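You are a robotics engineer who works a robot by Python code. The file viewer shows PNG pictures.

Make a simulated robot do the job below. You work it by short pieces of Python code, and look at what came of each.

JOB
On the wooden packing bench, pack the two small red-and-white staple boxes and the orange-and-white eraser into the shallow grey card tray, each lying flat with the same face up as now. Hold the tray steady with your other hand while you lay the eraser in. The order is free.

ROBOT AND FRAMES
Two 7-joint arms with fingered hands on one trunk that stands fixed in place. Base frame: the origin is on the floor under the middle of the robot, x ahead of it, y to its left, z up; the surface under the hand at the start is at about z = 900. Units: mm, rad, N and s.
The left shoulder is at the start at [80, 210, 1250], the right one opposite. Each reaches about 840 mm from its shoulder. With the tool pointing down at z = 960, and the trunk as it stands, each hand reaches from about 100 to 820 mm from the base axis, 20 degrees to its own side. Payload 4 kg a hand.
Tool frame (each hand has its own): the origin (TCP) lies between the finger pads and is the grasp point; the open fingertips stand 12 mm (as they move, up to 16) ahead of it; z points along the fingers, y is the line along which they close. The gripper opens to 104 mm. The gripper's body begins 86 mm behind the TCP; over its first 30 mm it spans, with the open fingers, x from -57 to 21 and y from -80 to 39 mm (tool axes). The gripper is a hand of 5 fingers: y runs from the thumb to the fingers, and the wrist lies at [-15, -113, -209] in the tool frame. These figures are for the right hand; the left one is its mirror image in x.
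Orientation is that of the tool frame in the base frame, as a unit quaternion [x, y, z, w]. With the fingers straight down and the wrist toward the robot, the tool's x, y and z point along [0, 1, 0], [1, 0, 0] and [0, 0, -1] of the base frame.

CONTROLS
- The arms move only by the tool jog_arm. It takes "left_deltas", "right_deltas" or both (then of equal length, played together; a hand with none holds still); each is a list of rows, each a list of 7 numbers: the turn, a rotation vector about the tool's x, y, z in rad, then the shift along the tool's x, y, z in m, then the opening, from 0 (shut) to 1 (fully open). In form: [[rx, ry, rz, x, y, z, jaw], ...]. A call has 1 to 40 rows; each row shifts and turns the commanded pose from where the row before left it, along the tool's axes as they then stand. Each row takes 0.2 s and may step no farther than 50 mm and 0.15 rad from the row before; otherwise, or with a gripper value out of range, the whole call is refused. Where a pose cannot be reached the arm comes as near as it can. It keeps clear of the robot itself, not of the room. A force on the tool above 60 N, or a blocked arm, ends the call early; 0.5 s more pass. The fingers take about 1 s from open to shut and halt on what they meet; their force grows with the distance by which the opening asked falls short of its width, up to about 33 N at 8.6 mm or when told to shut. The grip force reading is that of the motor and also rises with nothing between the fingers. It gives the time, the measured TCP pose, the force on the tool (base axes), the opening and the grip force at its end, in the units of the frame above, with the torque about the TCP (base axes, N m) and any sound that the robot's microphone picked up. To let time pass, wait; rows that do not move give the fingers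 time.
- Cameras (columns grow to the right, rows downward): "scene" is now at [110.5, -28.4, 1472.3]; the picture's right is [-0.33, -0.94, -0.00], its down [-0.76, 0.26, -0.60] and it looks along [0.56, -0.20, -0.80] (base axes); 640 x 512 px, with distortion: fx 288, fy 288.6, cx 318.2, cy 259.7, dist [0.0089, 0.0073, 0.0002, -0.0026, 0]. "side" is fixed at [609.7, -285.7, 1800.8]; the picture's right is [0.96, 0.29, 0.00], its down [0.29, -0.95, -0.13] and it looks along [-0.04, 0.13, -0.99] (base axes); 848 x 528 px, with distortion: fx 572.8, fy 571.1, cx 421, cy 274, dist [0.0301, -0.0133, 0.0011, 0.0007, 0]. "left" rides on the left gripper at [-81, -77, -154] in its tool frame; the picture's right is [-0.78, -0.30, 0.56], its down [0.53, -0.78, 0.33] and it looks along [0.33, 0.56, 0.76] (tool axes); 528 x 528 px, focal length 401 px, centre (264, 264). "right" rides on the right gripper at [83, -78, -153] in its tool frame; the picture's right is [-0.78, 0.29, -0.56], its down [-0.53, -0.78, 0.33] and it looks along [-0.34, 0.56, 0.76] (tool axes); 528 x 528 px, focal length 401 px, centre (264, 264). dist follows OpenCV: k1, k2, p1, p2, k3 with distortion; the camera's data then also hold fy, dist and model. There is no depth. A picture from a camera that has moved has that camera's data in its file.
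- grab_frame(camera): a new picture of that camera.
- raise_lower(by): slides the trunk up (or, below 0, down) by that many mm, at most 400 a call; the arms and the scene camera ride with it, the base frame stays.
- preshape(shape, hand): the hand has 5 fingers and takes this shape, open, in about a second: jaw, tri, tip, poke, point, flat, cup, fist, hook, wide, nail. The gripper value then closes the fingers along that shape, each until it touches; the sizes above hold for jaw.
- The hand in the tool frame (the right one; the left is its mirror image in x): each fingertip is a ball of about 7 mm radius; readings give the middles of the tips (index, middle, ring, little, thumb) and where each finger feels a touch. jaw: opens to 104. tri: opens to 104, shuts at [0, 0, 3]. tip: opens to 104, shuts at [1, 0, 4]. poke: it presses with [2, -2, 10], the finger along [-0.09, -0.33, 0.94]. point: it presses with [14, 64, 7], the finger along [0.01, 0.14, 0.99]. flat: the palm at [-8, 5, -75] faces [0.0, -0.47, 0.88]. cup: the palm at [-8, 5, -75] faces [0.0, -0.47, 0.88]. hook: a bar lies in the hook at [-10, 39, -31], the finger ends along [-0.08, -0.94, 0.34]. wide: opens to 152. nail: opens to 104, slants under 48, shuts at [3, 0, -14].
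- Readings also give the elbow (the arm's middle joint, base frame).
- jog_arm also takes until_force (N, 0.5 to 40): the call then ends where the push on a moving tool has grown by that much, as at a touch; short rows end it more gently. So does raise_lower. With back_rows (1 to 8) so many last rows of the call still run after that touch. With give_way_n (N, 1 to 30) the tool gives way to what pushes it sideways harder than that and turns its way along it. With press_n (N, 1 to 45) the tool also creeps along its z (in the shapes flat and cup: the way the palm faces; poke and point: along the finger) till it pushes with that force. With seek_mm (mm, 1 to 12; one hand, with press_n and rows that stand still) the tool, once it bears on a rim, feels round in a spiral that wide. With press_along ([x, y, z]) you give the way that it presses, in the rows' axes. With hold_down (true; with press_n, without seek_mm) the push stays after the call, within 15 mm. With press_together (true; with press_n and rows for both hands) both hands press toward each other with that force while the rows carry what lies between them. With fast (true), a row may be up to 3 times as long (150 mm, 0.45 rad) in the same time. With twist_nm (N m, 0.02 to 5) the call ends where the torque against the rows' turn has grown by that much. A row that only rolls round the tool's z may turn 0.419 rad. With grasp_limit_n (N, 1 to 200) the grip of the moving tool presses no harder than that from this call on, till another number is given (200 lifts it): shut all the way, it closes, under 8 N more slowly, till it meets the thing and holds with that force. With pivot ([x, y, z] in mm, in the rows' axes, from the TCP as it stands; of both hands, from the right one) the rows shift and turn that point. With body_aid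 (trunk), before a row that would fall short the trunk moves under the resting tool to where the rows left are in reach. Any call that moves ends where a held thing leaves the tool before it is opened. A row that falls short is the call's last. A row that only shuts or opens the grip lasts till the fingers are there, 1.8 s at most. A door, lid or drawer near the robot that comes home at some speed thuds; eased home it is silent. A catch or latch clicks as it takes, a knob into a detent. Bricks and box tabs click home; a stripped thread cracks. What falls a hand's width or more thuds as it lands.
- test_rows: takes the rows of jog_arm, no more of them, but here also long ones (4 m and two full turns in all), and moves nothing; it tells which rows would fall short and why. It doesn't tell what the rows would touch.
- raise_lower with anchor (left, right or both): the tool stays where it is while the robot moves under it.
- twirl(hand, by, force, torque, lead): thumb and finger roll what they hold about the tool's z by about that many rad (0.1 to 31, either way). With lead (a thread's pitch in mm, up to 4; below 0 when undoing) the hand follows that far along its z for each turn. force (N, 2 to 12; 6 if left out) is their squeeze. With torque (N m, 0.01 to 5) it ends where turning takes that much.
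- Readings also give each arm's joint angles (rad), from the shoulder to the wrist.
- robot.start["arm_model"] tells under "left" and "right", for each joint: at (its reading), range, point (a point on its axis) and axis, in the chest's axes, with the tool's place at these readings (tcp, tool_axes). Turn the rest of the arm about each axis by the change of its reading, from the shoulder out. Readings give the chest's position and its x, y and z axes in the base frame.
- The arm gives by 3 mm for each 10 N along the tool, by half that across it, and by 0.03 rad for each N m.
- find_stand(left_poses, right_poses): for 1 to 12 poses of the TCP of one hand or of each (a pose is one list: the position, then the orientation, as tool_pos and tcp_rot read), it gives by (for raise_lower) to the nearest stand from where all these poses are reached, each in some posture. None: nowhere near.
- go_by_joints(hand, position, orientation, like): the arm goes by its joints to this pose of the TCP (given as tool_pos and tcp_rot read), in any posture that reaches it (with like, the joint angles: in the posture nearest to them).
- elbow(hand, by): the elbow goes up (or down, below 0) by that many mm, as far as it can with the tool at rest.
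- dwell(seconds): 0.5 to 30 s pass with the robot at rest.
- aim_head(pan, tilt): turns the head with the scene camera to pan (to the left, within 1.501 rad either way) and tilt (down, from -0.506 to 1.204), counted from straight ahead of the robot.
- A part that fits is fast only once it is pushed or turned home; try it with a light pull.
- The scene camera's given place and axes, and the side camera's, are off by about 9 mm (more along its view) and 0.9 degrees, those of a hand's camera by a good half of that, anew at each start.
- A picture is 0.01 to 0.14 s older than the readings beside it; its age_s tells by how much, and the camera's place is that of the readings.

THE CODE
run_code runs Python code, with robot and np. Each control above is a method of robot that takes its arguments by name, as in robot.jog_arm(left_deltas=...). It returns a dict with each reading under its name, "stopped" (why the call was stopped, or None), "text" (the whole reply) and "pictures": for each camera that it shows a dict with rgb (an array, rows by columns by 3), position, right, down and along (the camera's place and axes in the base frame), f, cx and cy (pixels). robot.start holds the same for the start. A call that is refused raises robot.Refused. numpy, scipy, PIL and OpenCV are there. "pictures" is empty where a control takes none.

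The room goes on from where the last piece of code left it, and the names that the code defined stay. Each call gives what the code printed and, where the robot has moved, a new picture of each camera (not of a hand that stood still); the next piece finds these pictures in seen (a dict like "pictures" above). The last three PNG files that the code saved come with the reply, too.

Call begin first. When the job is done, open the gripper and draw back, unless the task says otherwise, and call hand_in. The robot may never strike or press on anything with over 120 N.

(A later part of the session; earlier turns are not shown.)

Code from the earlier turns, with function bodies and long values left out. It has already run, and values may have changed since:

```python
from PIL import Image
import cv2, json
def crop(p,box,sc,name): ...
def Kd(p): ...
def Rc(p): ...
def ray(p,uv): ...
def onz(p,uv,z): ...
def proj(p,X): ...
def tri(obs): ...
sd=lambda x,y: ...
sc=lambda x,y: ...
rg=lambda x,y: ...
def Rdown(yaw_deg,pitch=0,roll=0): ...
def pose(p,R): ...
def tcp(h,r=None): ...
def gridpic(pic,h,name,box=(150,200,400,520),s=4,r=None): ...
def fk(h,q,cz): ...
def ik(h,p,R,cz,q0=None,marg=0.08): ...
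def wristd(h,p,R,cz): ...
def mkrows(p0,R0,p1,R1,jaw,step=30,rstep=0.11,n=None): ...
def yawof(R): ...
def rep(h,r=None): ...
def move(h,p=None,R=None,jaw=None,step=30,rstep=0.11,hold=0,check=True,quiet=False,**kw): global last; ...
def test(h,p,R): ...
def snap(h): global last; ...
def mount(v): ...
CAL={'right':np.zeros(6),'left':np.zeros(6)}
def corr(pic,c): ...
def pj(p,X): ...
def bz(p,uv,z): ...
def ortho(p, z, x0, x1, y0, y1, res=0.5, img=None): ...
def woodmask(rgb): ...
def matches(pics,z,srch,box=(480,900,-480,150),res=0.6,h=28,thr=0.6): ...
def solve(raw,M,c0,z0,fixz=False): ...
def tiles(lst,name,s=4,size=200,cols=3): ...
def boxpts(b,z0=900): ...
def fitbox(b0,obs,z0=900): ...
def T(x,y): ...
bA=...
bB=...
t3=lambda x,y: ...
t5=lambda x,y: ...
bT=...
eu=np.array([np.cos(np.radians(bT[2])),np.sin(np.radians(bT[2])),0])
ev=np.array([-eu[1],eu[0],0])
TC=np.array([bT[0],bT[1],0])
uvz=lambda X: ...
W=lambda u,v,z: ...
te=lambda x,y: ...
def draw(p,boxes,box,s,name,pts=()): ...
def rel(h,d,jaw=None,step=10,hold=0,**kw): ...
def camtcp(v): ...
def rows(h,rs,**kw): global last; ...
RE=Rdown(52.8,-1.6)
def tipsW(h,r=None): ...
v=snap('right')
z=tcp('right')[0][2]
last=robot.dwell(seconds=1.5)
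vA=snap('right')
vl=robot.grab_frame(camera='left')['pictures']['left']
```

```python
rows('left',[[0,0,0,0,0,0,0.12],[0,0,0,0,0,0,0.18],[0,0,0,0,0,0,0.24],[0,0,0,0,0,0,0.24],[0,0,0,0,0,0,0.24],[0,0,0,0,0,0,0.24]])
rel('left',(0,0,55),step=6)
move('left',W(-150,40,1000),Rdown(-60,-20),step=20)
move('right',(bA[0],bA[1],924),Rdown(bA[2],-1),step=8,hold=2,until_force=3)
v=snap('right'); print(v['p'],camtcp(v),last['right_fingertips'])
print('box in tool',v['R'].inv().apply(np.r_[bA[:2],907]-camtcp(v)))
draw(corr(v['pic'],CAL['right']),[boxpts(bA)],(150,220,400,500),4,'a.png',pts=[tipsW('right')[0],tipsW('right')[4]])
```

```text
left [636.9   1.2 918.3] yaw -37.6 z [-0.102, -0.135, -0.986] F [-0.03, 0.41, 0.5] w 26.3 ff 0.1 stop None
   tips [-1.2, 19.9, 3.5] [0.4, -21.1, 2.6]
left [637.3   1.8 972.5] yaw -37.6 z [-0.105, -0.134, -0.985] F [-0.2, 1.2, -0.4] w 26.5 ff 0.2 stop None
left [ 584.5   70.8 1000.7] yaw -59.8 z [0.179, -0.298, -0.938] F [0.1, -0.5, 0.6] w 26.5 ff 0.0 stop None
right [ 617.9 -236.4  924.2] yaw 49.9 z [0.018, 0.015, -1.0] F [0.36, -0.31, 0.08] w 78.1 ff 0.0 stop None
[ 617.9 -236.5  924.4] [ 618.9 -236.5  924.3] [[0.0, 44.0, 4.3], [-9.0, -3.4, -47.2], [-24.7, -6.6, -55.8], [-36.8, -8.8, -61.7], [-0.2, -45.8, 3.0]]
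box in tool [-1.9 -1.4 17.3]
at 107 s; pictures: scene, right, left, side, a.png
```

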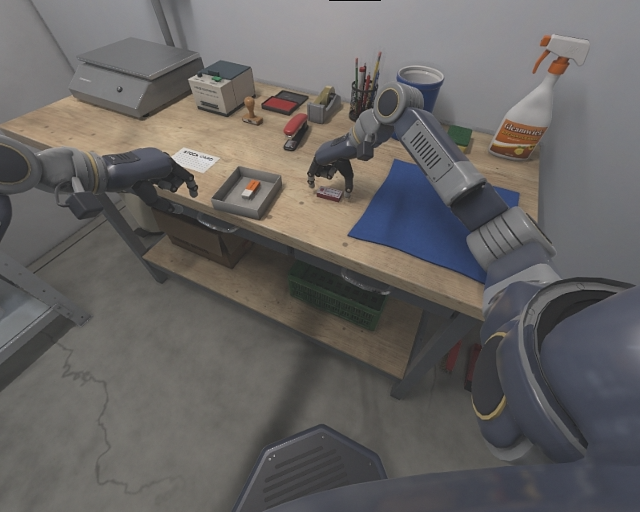

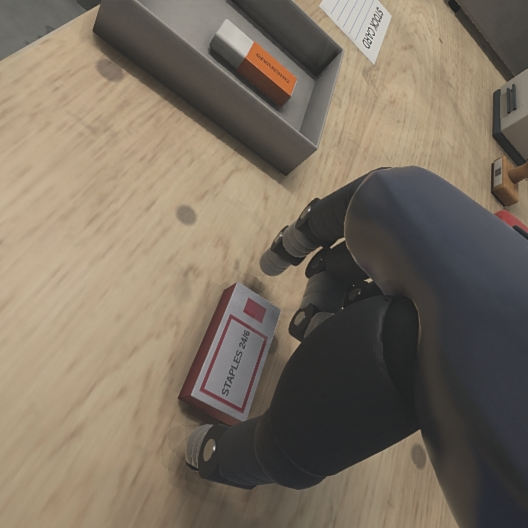

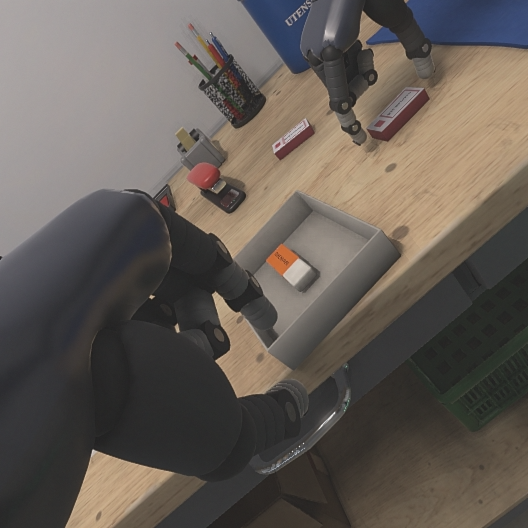

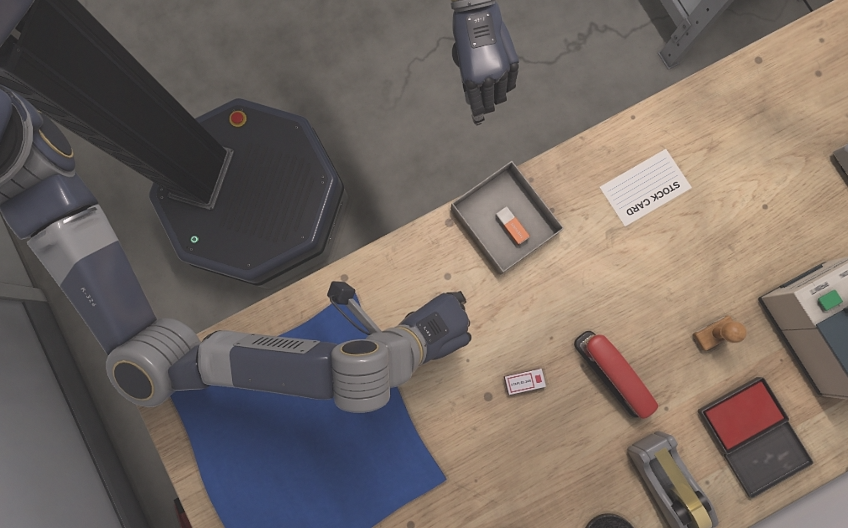

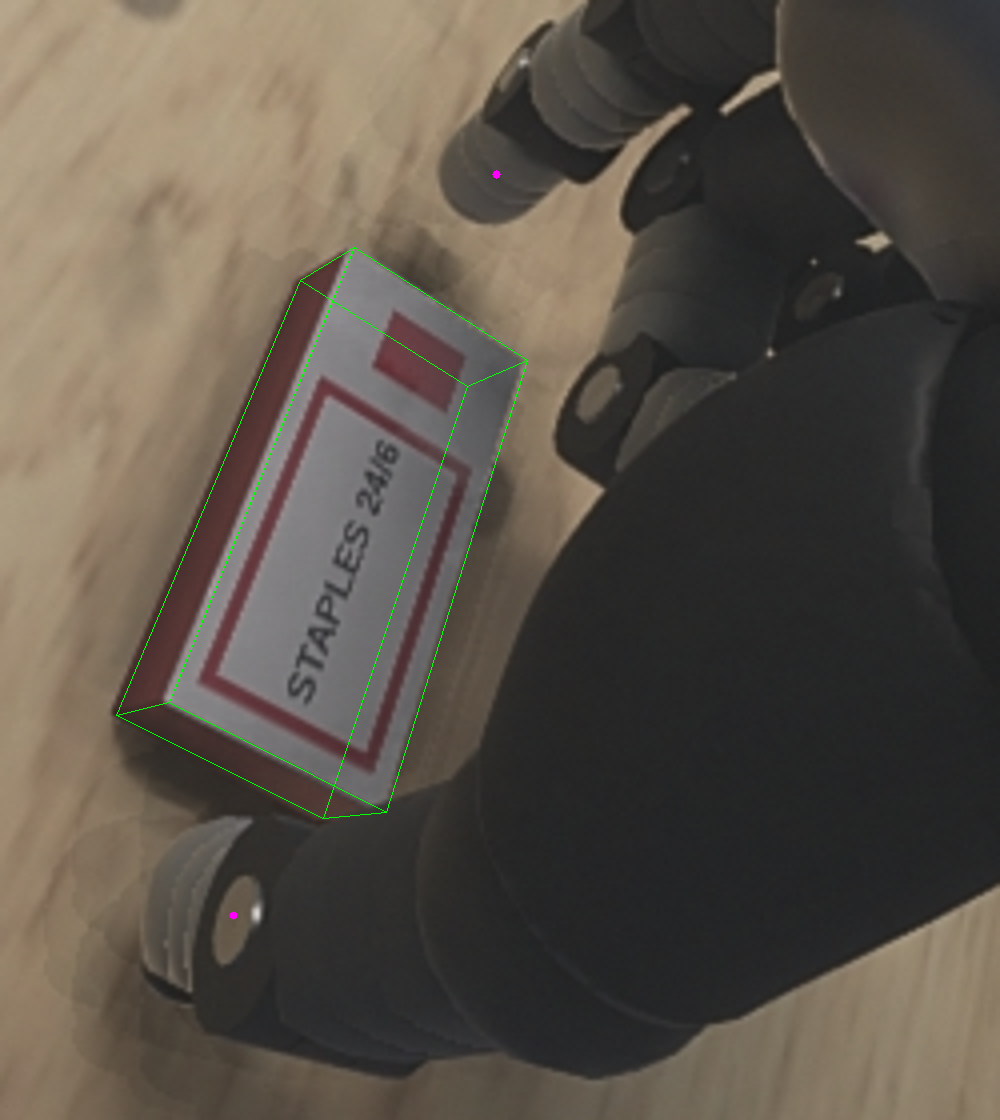

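```python
rows('right',[[0,0,0,-0.0017,0,0.003,0.72],[0,0,0,0,0,0.002,0.70]])
rel('right',(0,0,-11),step=1.0,until_force=1.8)
rows('right',[[0,0,0,0,0,-0.0005,0.66],[0,0,0,0,0,0,0.62],[0,0,0,0,0,0,0.62]])
rows('right',[[0,0,0,0,0,0,0.0]]*3,grasp_limit_n=7)
vAg=v=snap('right'); rep('right'); print(v['p'],camtcp(v))
draw(corr(v['pic'],CAL['right']),[boxpts(bA)],(150,220,400,500),4,'a.png',pts=[tipsW('right')[0],tipsW('right')[4]])
```

```text
right [ 618.4 -238.4  919.6] yaw 49.9 z [0.018, 0.015, -1.0] F [-0.6, 0.2, -0.5] w 74.8 ff 0.0 stop None
   tips [-0.7, 42.6, 4.3] [0.4, -42.9, 3.1]
right [ 619.9 -237.7  912.6] yaw 49.9 z [0.014, 0.016, -1.0] F [-0.3, 0.4, -0.7] w 76.2 ff 0.1 stop stopped in row 9 (right hand): the force on the tool changed by as much as was asked; the commanded pose now lies on the row's line, as far along as the tool got
right [ 618.4 -237.7  913.4] yaw 49.9 z [0.014, 0.016, -1.0] F [-0.06, -0.12, 0.65] w 70.2 ff 0.1 stop None
   tips [-0.3, 39.7, 4.3] [0.1, -43.2, 2.4]
right [ 618.5 -237.7  913.4] yaw 49.8 z [0.016, 0.015, -1.0] F [-0.01, 0.02, 0.2] w 52.3 ff 7.1 stop None
    right_touch: [[0.1, 27.9, 3.8], -, -, -, [0.3, -30.4, 3.2]]
   tips [0.2, 32.1, 4.4] [0.3, -35.7, 3.1]
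right [ 618.5 -237.7  913.4] yaw 49.8 z [0.016, 0.015, -1.0] F [0.33, 0.27, 0.12] w 52.3 ff 6.6 stop None
    right_touch: [[0.3, 27.8, 4.4], -, -, -, [0.0, -30.2, 2.7]]
[ 618.5 -237.7  913.4] [ 620.5 -238.4  913. ]
at 114 s; pictures: scene, right, side, a.png
```

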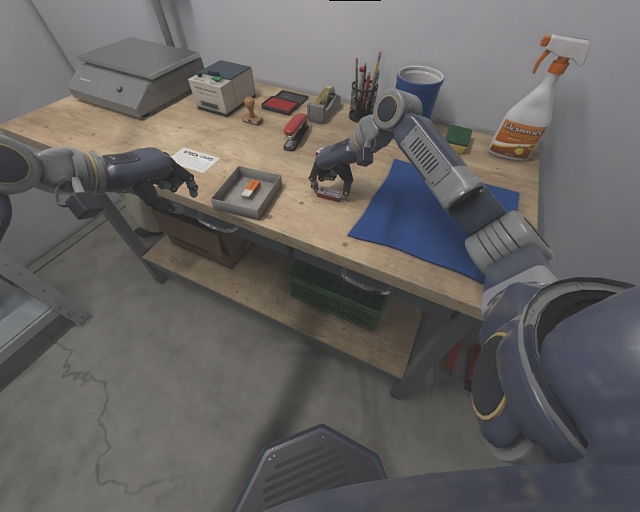

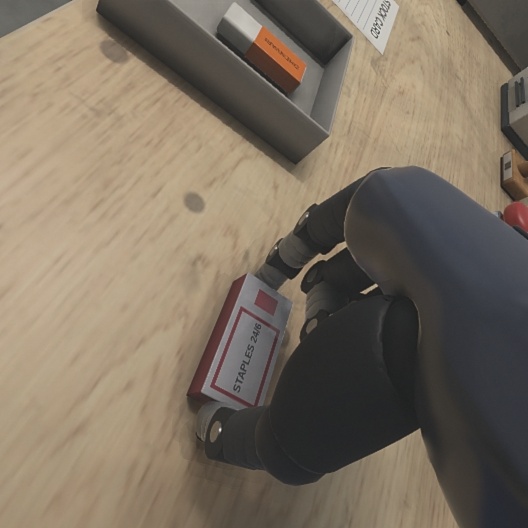

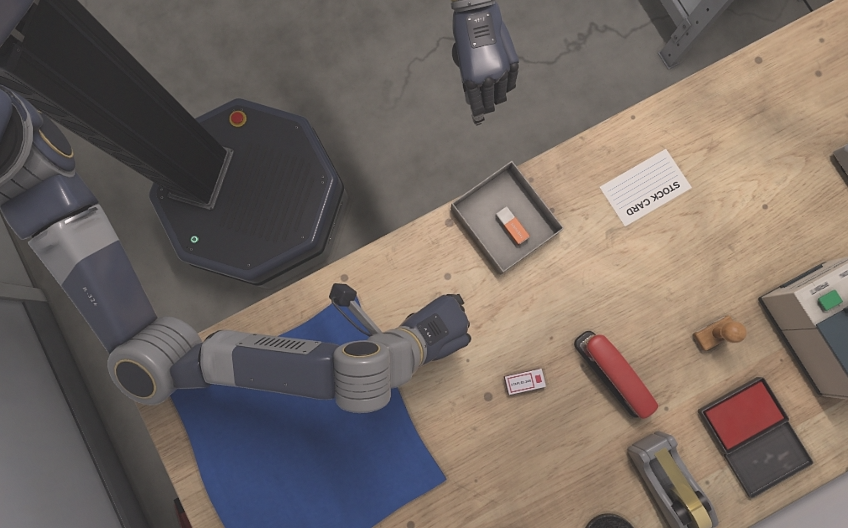

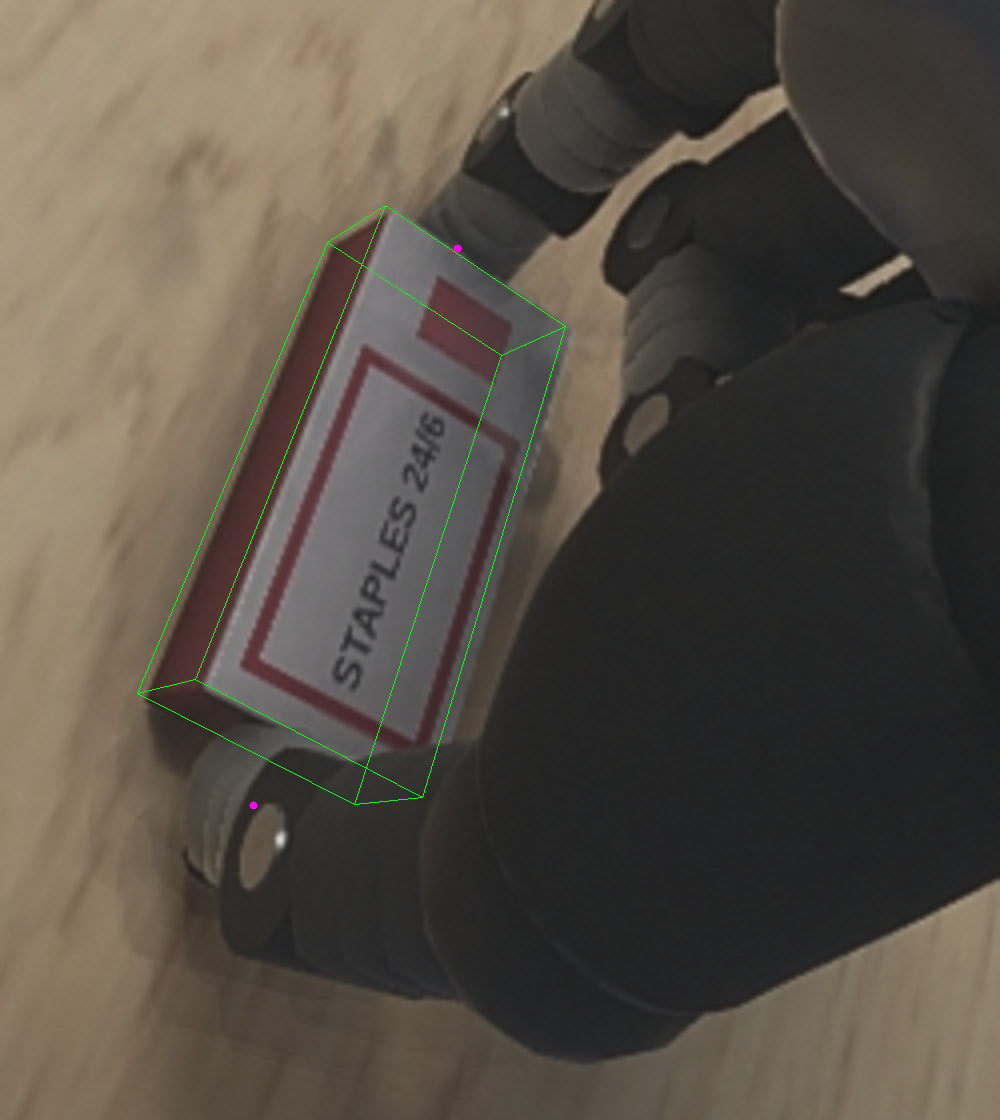

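```python
rel('right',(0,0,12),step=4,hold=1)
rel('right',(0,0,50),step=10)
move('right',(655,-120,985),Rdown(38,-1),step=12,rstep=0.08,hold=2)
v=snap('right')
vl=corr(robot.grab_frame(camera='left')['pictures']['left'],CAL['left'])
def sideview(pic,name,xp=0,r=None):
    p,R=tcp('right',r); res=0.16
    ys=np.arange(80,-80,-res); zs=np.arange(-70,25,res); Z,Y=np.meshgrid(zs,ys,indexing='ij')
    X=p+R.apply(np.c_[np.full(Y.size,xp),Y.ravel(),Z.ravel()]); uv=pj(pic,X).reshape(*Y.shape,2).astype(np.float32)
    im=cv2.remap(pic['rgb'],uv[...,0],uv[...,1],cv2.INTER_CUBIC); im=(255*(im/255.)**0.6).astype(np.uint8)
    for y in range(-70,71,10):
        c=int((80-y)/res); cv2.line(im,(c,0),(c,im.shape[0]),(255,255,0),1); cv2.putText(im,str(y),(c,12),0,.45,(255,0,0),1)
    for z in range(-60,21,10):
        c=int((z+70)/res); cv2.line(im,(0,c),(im.shape[1],c),(0,255,0),1); cv2.putText(im,str(z),(0,c),0,.45,(255,0,0),1)
    for t in (r or last)['right_fingertips']: cv2.circle(im,(int((80-t[1])/res),int((t[2]+70)/res)),4,(255,0,255),-1)
    Image.fromarray(im).save(name)
sideview(vl,'a.png'); print(v['R'].inv().apply(vl['position']-v['p']))
a=np.hstack([vAg['pic']['rgb'][220:480,150:370],v['pic']['rgb'][220:480,150:370]])
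Image.fromarray(cv2.resize(a,None,fx=3,fy=3,interpolation=cv2.INTER_CUBIC)).save('b.png')
```

```text
right [ 619.9 -237.5  925.4] yaw 50.0 z [0.017, 0.017, -1.0] F [0.2, 0.3, -1.4] w 52.3 ff 7.2 stop None
    right_touch: [[0.5, 29.0, 3.4], -, -, -, [-0.6, -30.5, 3.9]]
right [ 621.4 -236.1  975.3] yaw 49.9 z [0.017, 0.017, -1.0] F [0.7, 1.0, -1.1] w 52.3 ff 7.0 stop None
    right_touch: [[-0.6, 27.3, 3.8], -, -, -, [0.8, -29.4, 2.7]]
right [ 652.7 -121.   983.5] yaw 37.9 z [0.006, 0.004, -1.0] F [0.54, 0.43, 0.44] w 52.3 ff 6.5 stop None
    right_touch: [[0.1, 27.2, 3.8], -, -, -, [0.1, -29.8, 2.9]]
[ 316.5    2.5 -132.6]
at 119 s; pictures: scene, right, side, a.png, b.png
```

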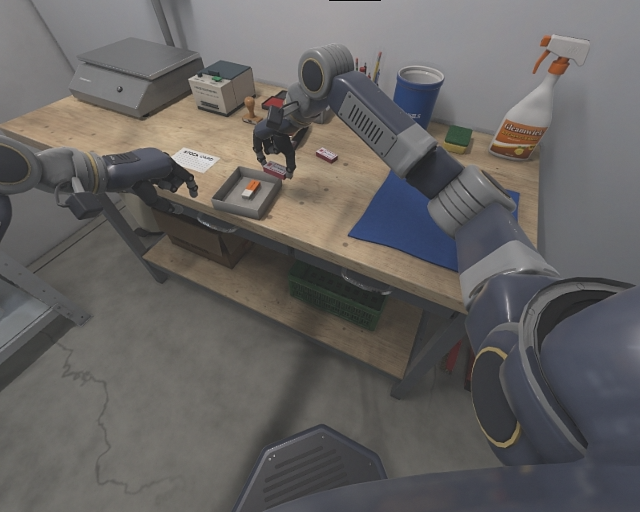

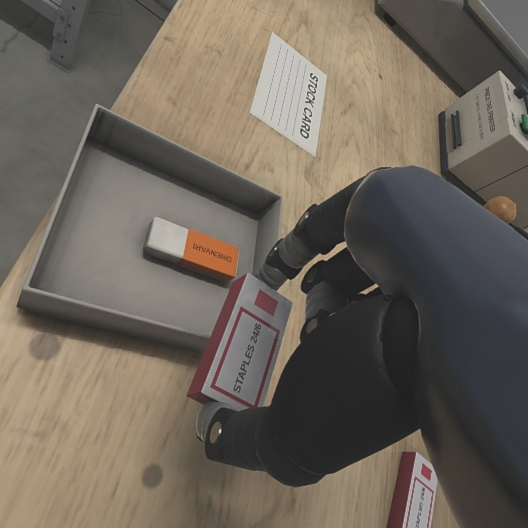

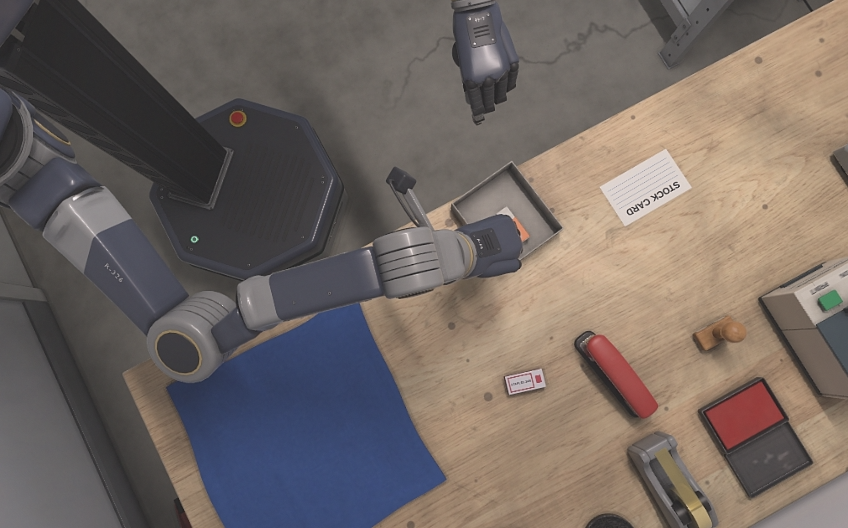

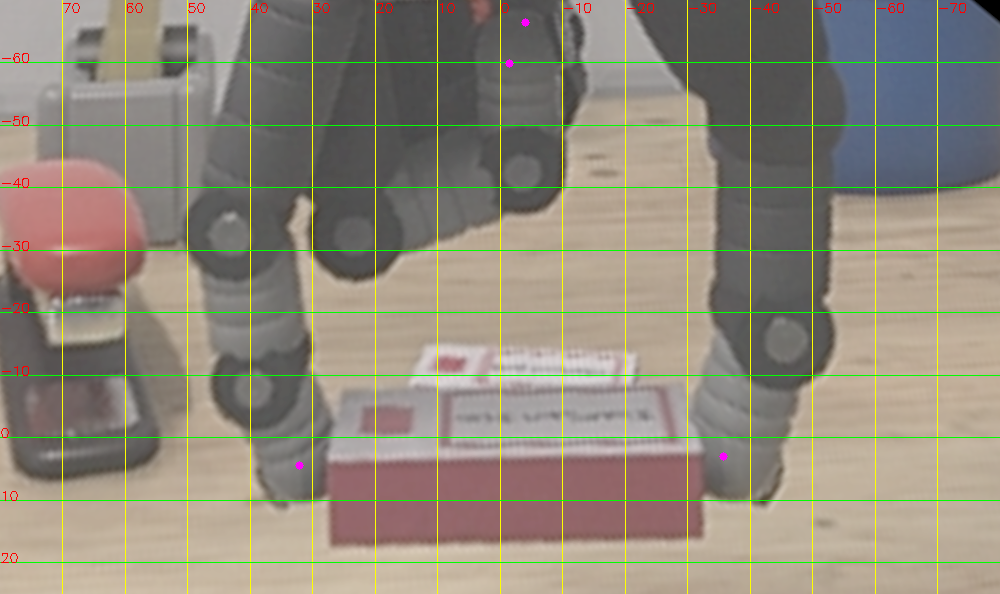

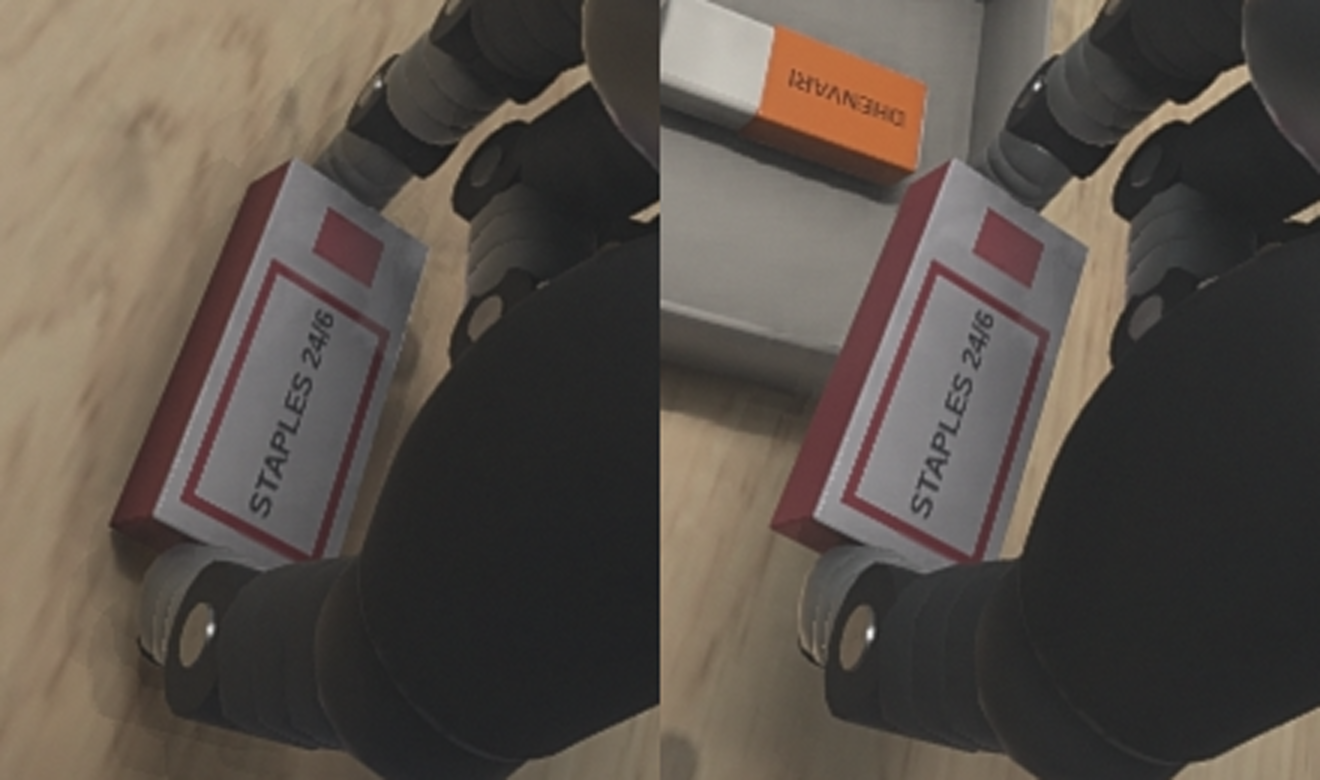

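```python
cv_=corr(v['pic'],CAL['right'])
def trayortho(p,z,name,res=0.18):
    us=np.arange(85,-85,-res); vs=np.arange(80,-80,-res); U,Vv=np.meshgrid(us,vs,indexing='ij')
    X=TC+U.ravel()[:,None]*eu+Vv.ravel()[:,None]*ev+[0,0,z]; uv=pj(p,X).reshape(*U.shape,2).astype(np.float32)
    im=cv2.remap(p['rgb'],uv[...,0],uv[...,1],cv2.INTER_CUBIC)
    for k in range(-80,81,20):
        c=int((80-k)/res); cv2.line(im,(c,0),(c,im.shape[0]),(255,255,0),1); cv2.putText(im,str(k),(c,12),0,.45,(255,0,0),1)
        c=int((85-k)/res); cv2.line(im,(0,c),(im.shape[1],c),(0,255,0),1); cv2.putText(im,str(k),(0,c),0,.45,(255,0,0),1)
    if name: Image.fromarray(im).save(name)
    return im
Image.fromarray(np.hstack([trayortho(cv_,913.5,None),trayortho(cv_,931.2,None)])).save('a.png')
move('left',(450,300,1060),Rdown(-30,-10),step=25)
RA=Rdown(-37.2,-1.2)
test('right',W(2.5,34,970),RA)
```

```text
left [ 450.6  299.3 1059.3] yaw -30.3 z [0.149, -0.091, -0.985] F [0.2, 0.2, -0.9] w 26.5 ff 0.1 stop None
    right_touch: [[0.3, 28.5, 4.4], -, -, -, [0.8, -30.4, 2.9]]
every row is in reach
right fingertips at the last pose, as now bent (base frame): [[729.0, -46.0, 968.0], [696.0, -32.0, 1030.0], [684.0, -43.0, 1037.0], [676.0, -52.0, 1042.0], [676.0, -4.0, 967.0]]
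at 122 s; pictures: scene, left, side, a.png
```

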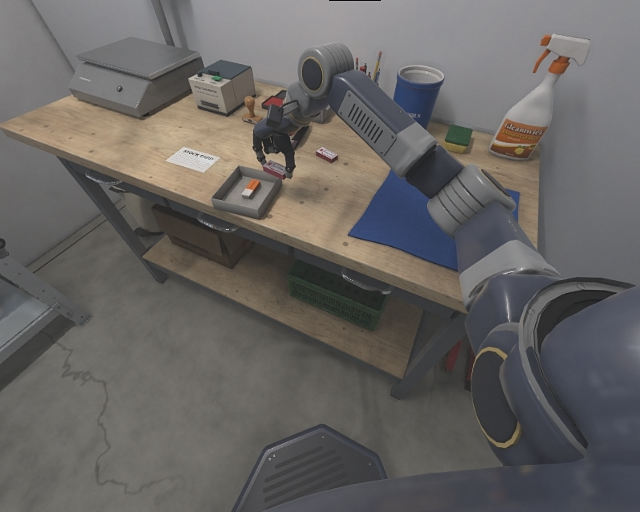

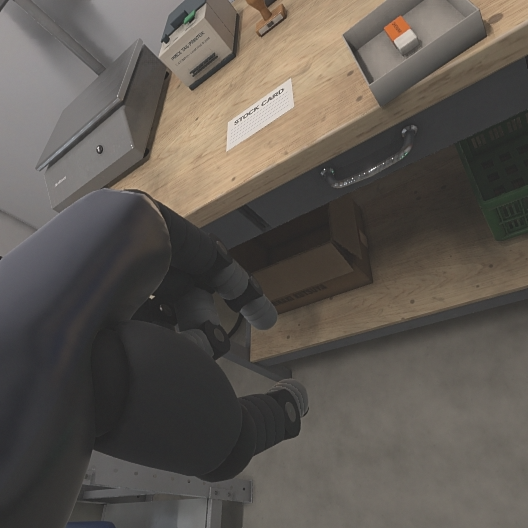

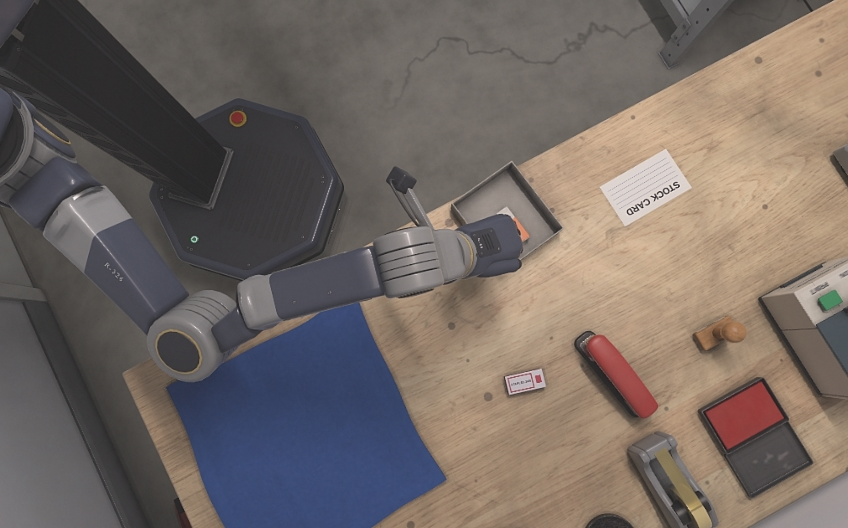

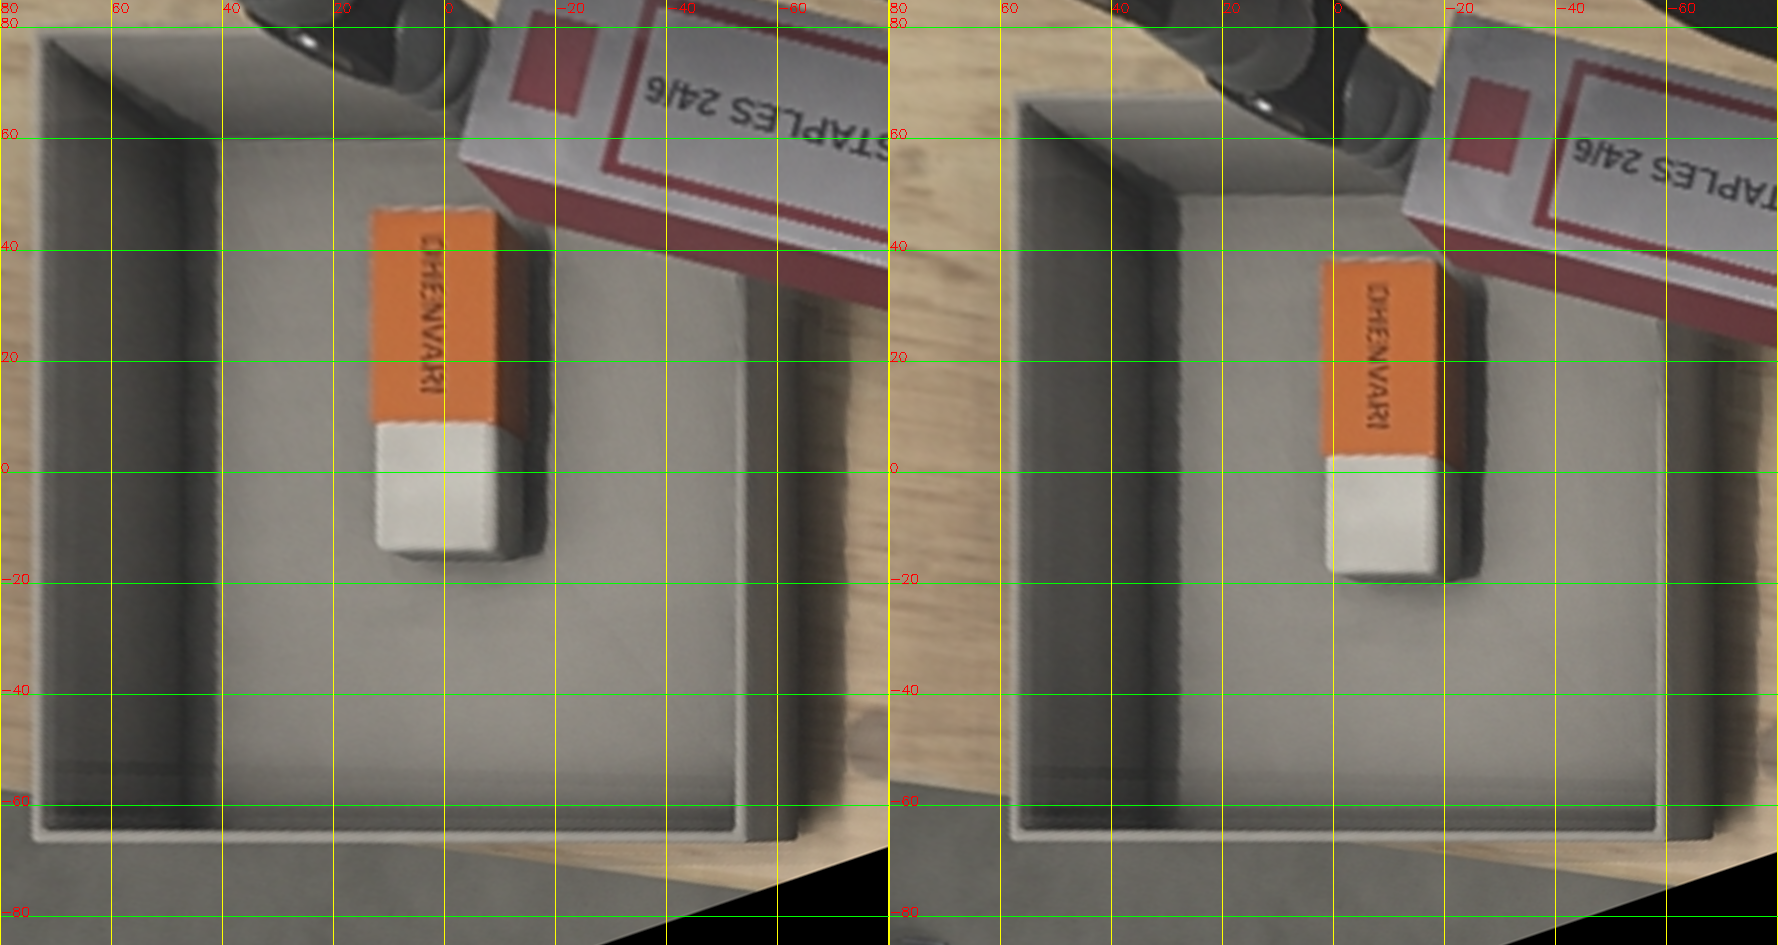

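```python
move('right',W(3,33,968),RA,step=12,rstep=0.08,hold=2)
move('right',W(3,33,950),RA,step=6,hold=2)
v=snap('right'); print(uvz(v['p']),uvz(camtcp(v)),last['right_joint angles'])
cv_=corr(v['pic'],CAL['right'])
def held(v,dx=0,dy=-1.5,zb=13.4,b=bA,R=None):
    p=camtcp(v)+v['R'].apply([dx,dy,0]); return boxpts([p[0],p[1],yawof(v['R']),*b[3:]],p[2]-zb)
draw(cv_,[boxpts(bT),held(v)],(0,130,398,528),2.6,'a.png')
```

```text
right [704.5 -27.9 968.2] yaw -37.3 z [0.02, -0.013, -1.0] F [0.0, -0.22, -0.27] w 52.1 ff 7.2 stop None
    right_touch: [[0.7, 28.3, 4.0], -, -, -, [0.5, -29.3, 3.4]]
right [701.  -26.2 950. ] yaw -37.4 z [0.009, -0.013, -1.0] F [-0.02, 0.22, -0.12] w 52.1 ff 7.1 stop None
    right_touch: [[0.2, 28.1, 4.3], -, -, -, [0.2, -29.8, 3.3]]
[  1.9  32.6 950.3] [  1.8  31.4 950.7] [-0.195, 1.496, -1.196, 0.52, 0.565, -1.517, 1.309]
at 129 s; pictures: scene, right, side, a.png
```

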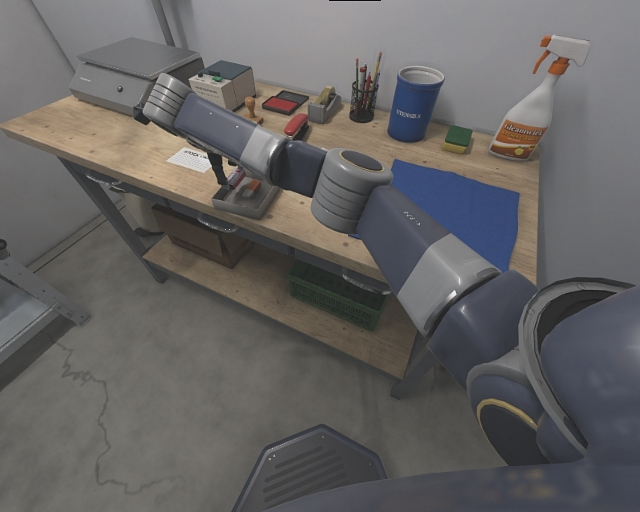

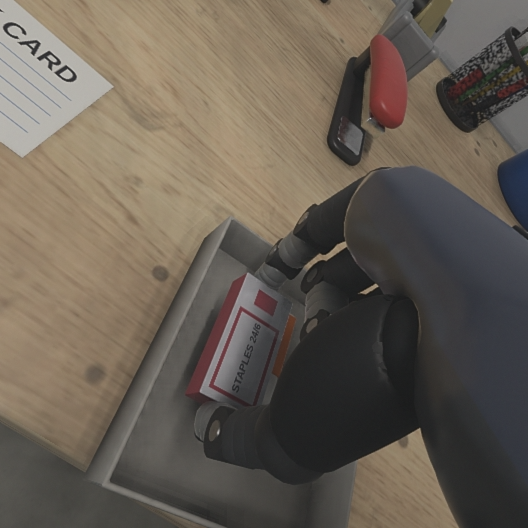

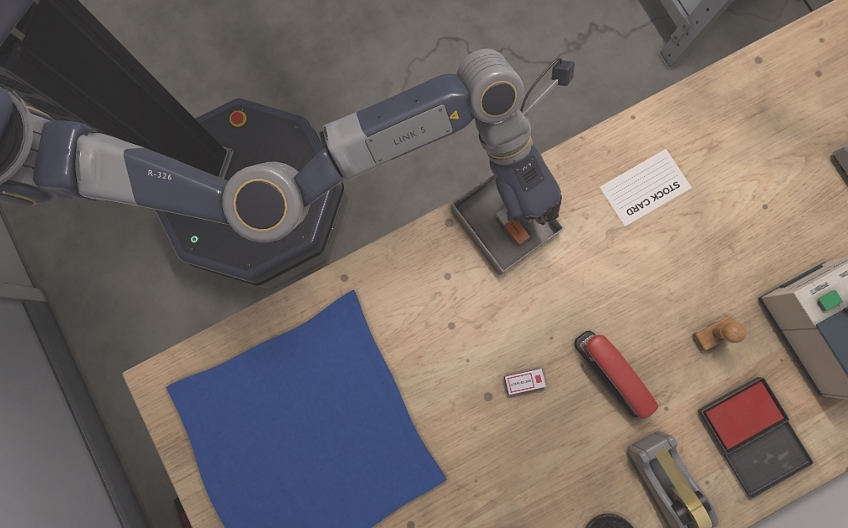

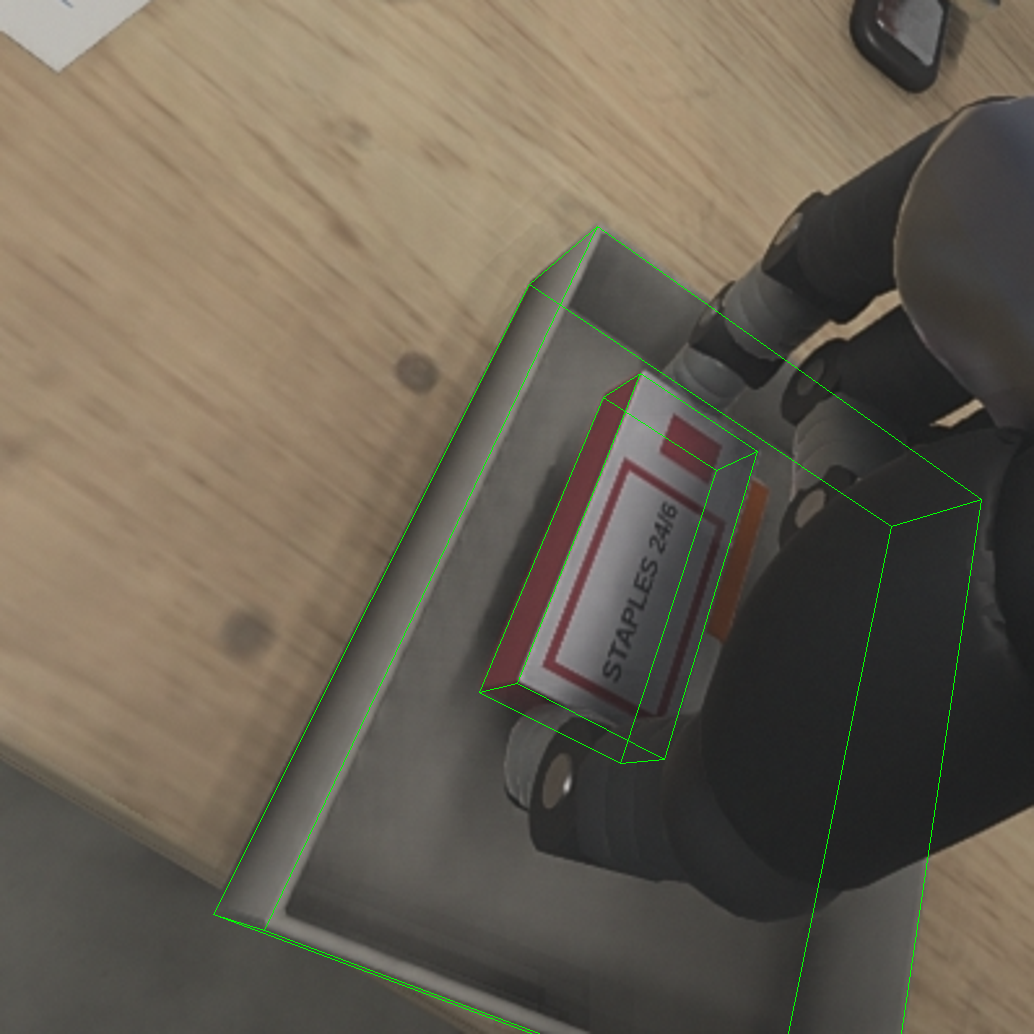

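```python
rel('right',1.2*eu+1.0*ev+[0,0,-26],step=3,until_force=2.5,hold=1)
print(uvz(tcp('right')[0]))
if last['stopped'] is None:
    rel('right',(0,0,-12),step=1.0,until_force=2.2)
v=snap('right'); rep('right'); print(uvz(v['p']),uvz(camtcp(v)))
draw(corr(v['pic'],CAL['right']),[boxpts(bT),held(v)],(0,130,398,528),2.6,'a.png')
```

```text
right [702.8 -27.5 925.7] yaw -37.4 z [0.009, -0.013, -1.0] F [-0.4, 0.3, -0.7] w 52.2 ff 7.5 stop None
    right_touch: [[0.2, 27.0, 3.7], -, -, -, [0.6, -30.5, 3.5]]
[  4.1  32.6 925.7]
right [702.5 -27.2 915.5] yaw -37.4 z [0.009, -0.013, -1.0] F [-0.4, 0.7, -0.2] w 52.1 ff 6.9 stop stopped in row 12 (right hand): the force on the tool changed by as much as was asked; the commanded pose now lies on the row's line, as far along as the tool got
    right_touch: [[0.5, 27.0, 4.1], -, -, -, [0.7, -31.4, 3.2]]
right [702.5 -27.2 915.5] yaw -37.4 z [0.009, -0.013, -1.0] F [0.57, 0.05, -0.1] w 52.1 ff 6.8 stop None
    right_touch: [[0.0, 26.6, 4.5], -, -, -, [1.1, -30.6, 2.9]]
[  3.6  32.6 915.5] [  3.4  32.9 916.2]
at 134 s; pictures: scene, right, side, a.png
```

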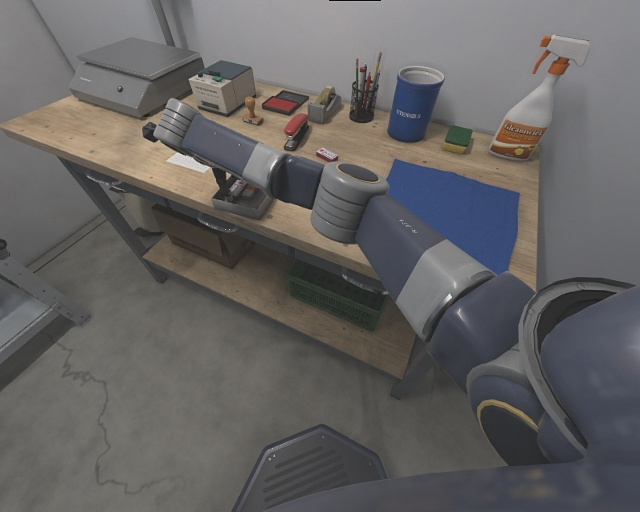

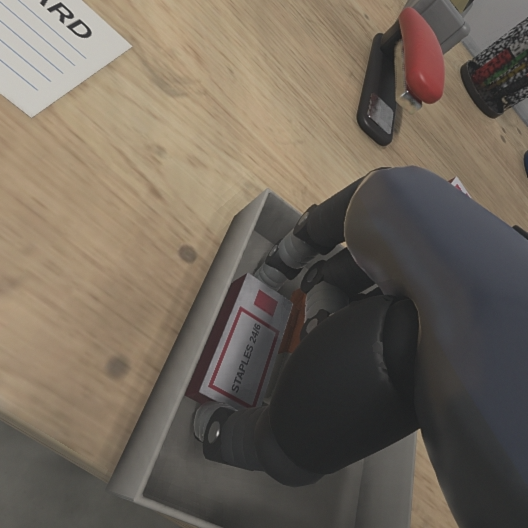

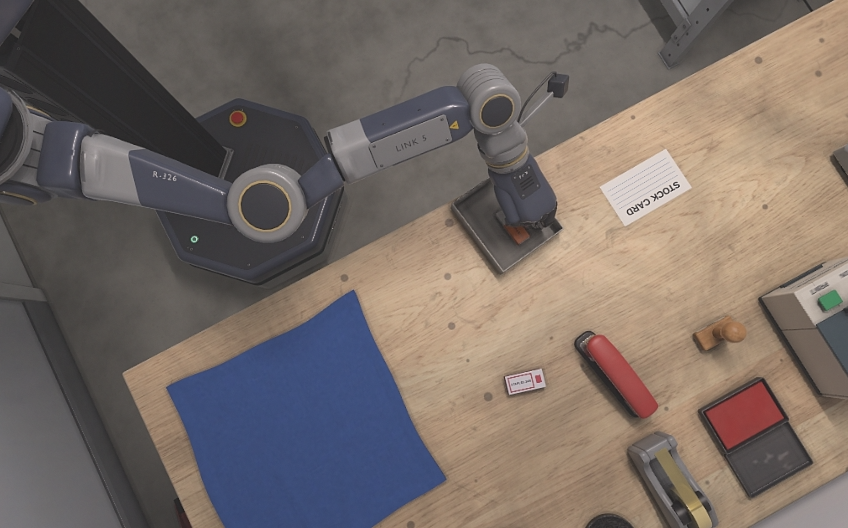

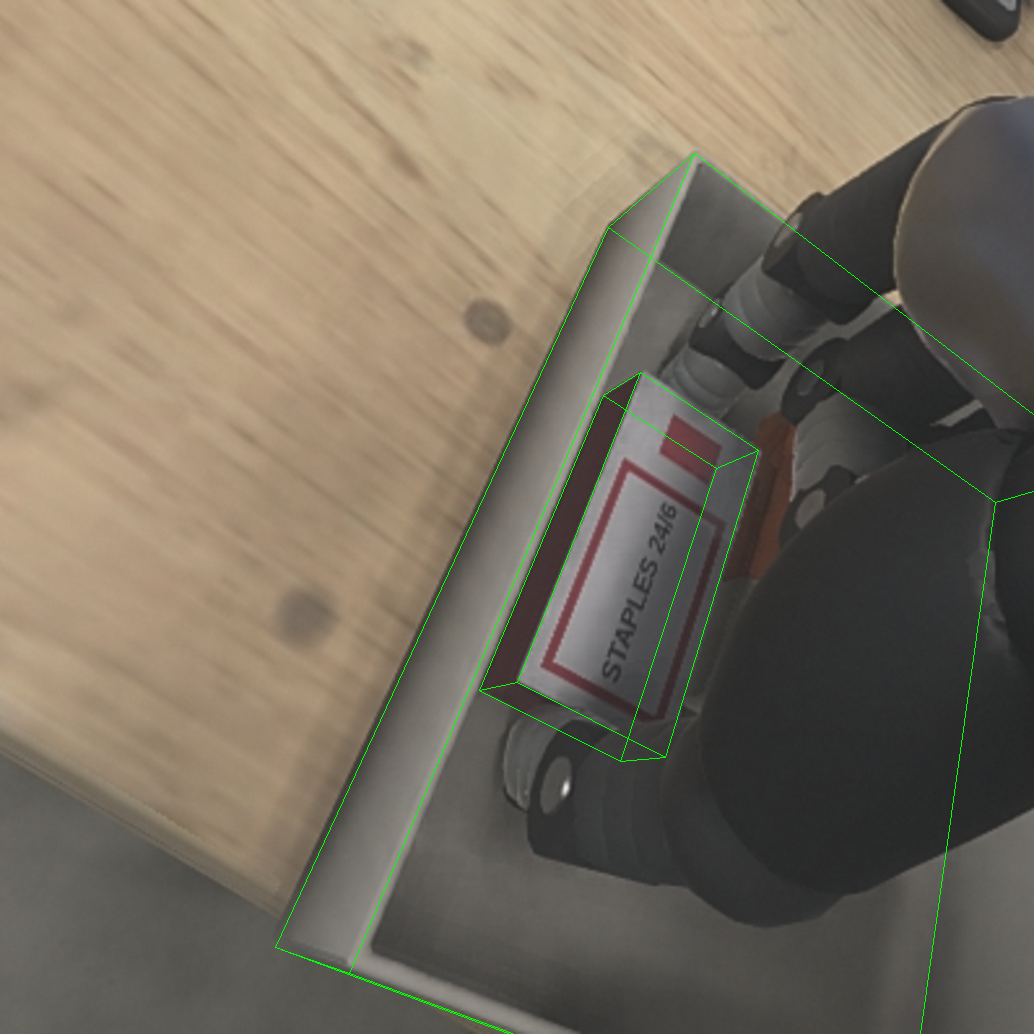

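```python
rows('right',[[0,0,0,0,0,0,0.54],[0,0,0,0,0,0,0.58],[0,0,0,0,0,0,0.62],[0,0,0,0,0,0,0.62],[0,0,0,0,0,0,0.62]])
rel('right',(0,0,55),step=5,until_force=3)
cz=last['chest position'][2]
for ro in (-14,-17,-20,-23):
    print(ro,wristd('right',(bB[0],bB[1],913),Rdown(29,-1,ro),cz),wristd('right',(bB[0],bB[1],965),Rdown(29,-1,ro),cz),wristd('right',W(3,-34,916),Rdown(-37.2,-1,ro),cz),wristd('right',W(3,-34,965),Rdown(-37.2,-1,ro),cz))
move('right',(660,-170,985),Rdown(29,-1,-18),step=20,jaw=0.72,hold=1)
```

```text
right [702.5 -27.2 915.5] yaw -37.4 z [0.009, -0.013, -1.0] F [0.01, 0.09, 0.08] w 66.7 ff 0.0 stop None
   tips [-0.1, 38.8, 3.8] [1.9, -41.2, 2.4]
right [703.8 -26.5 971.4] yaw -37.4 z [0.01, -0.011, -1.0] F [0.0, 0.3, -0.2] w 66.7 ff 0.1 stop None
-14 588.2199774934294 587.8677722614867 560.3796143984832 560.1624635122308
-17 581.6423379423157 581.092258879995 569.9570696005695 569.5571656977515
-20 575.3180035898623 574.5151196357505 579.5055281754605 578.8814517273336
-23 569.2730322303082 568.1615777521336 589.0008632272276 588.1137178290355
right [ 659.6 -169.9  984.9] yaw 29.3 z [0.174, -0.265, -0.948] F [0.2, -0.4, -0.1] w 76.3 ff 0.0 stop None
at 142 s; pictures: scene, right, side
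```

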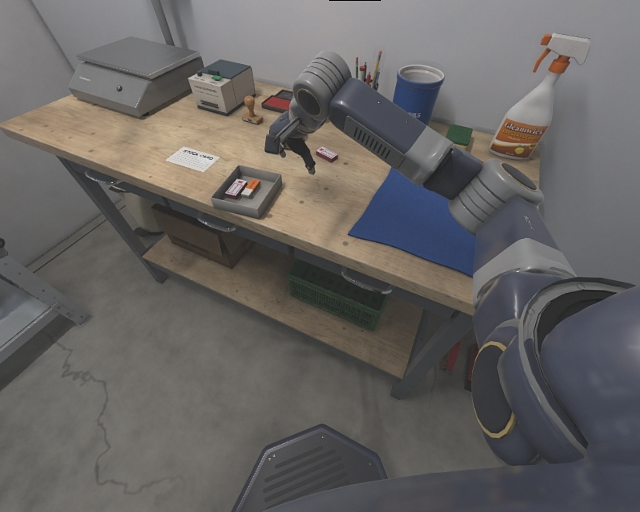

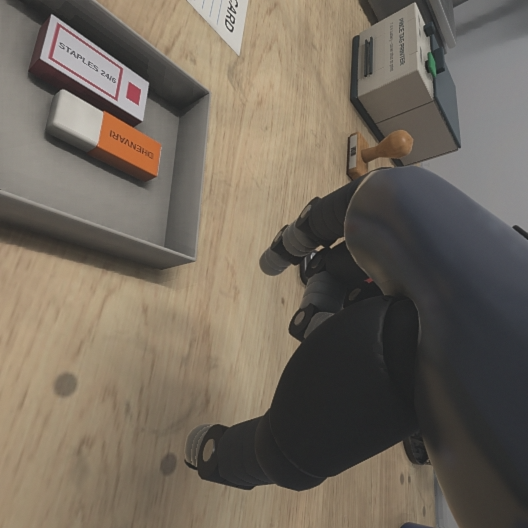

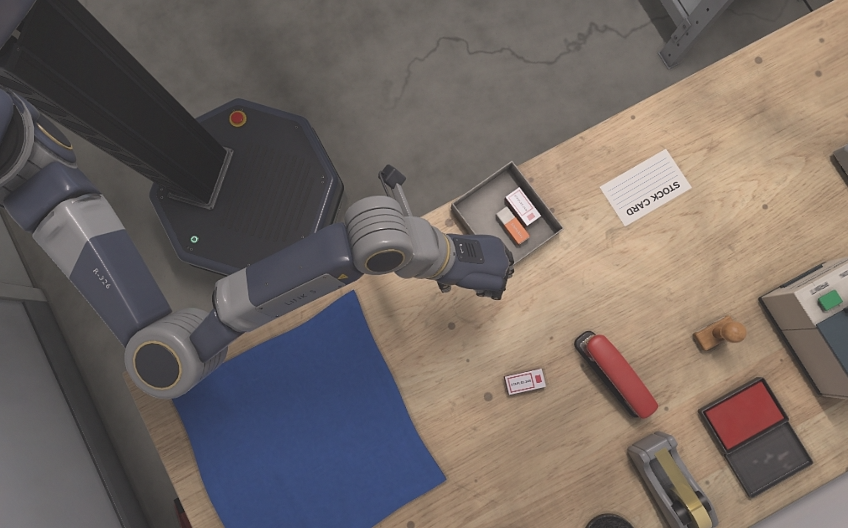

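```python
RB=Rdown(29,-1,-19)
pB=np.r_[bB[:2],909.5]-RB.apply([0,-1.5,3.5])
test('right',pB+[0,0,45],RB)
move('right',pB+[0,0,45],RB,step=15,hold=1)
move('right',pB+[0,0,14],RB,step=6,hold=2,until_force=3)
v=snap('right'); print(v['p']-pB,camtcp(v)-pB,last['right_joint angles'],[np.round(t,1) for t in tipsW('right')[::4]])
draw(corr(v['pic'],CAL['right']),[boxpts(bB)],(150,220,400,500),4,'a.png',pts=[tipsW('right')[0],tipsW('right')[4]])
```

```text
every row is in reach
right fingertips at the last pose, as now bent (base frame): [[816.0, -267.0, 954.0], [770.0, -284.0, 1004.0], [773.0, -296.0, 1018.0], [776.0, -304.0, 1027.0], [738.0, -309.0, 953.0]]
right [ 777.8 -287.6  955.9] yaw 28.9 z [0.168, -0.274, -0.947] F [-0.5, 0.4, -1.0] w 76.3 ff 0.2 stop None
right [ 778.3 -287.3  927.7] yaw 28.7 z [0.173, -0.28, -0.944] F [0.24, 0.05, -0.06] w 76.3 ff 0.1 stop None
[-0.1 -0.5 14.8] [ 0.3 -1.6 15.7] [0.363, 1.415, -1.051, 0.483, 1.075, -0.925, -0.571] [array([ 817.4, -267.3,  924.4]), array([ 738.9, -309.5,  923.4])]
at 147 s; pictures: scene, right, side, a.png
```

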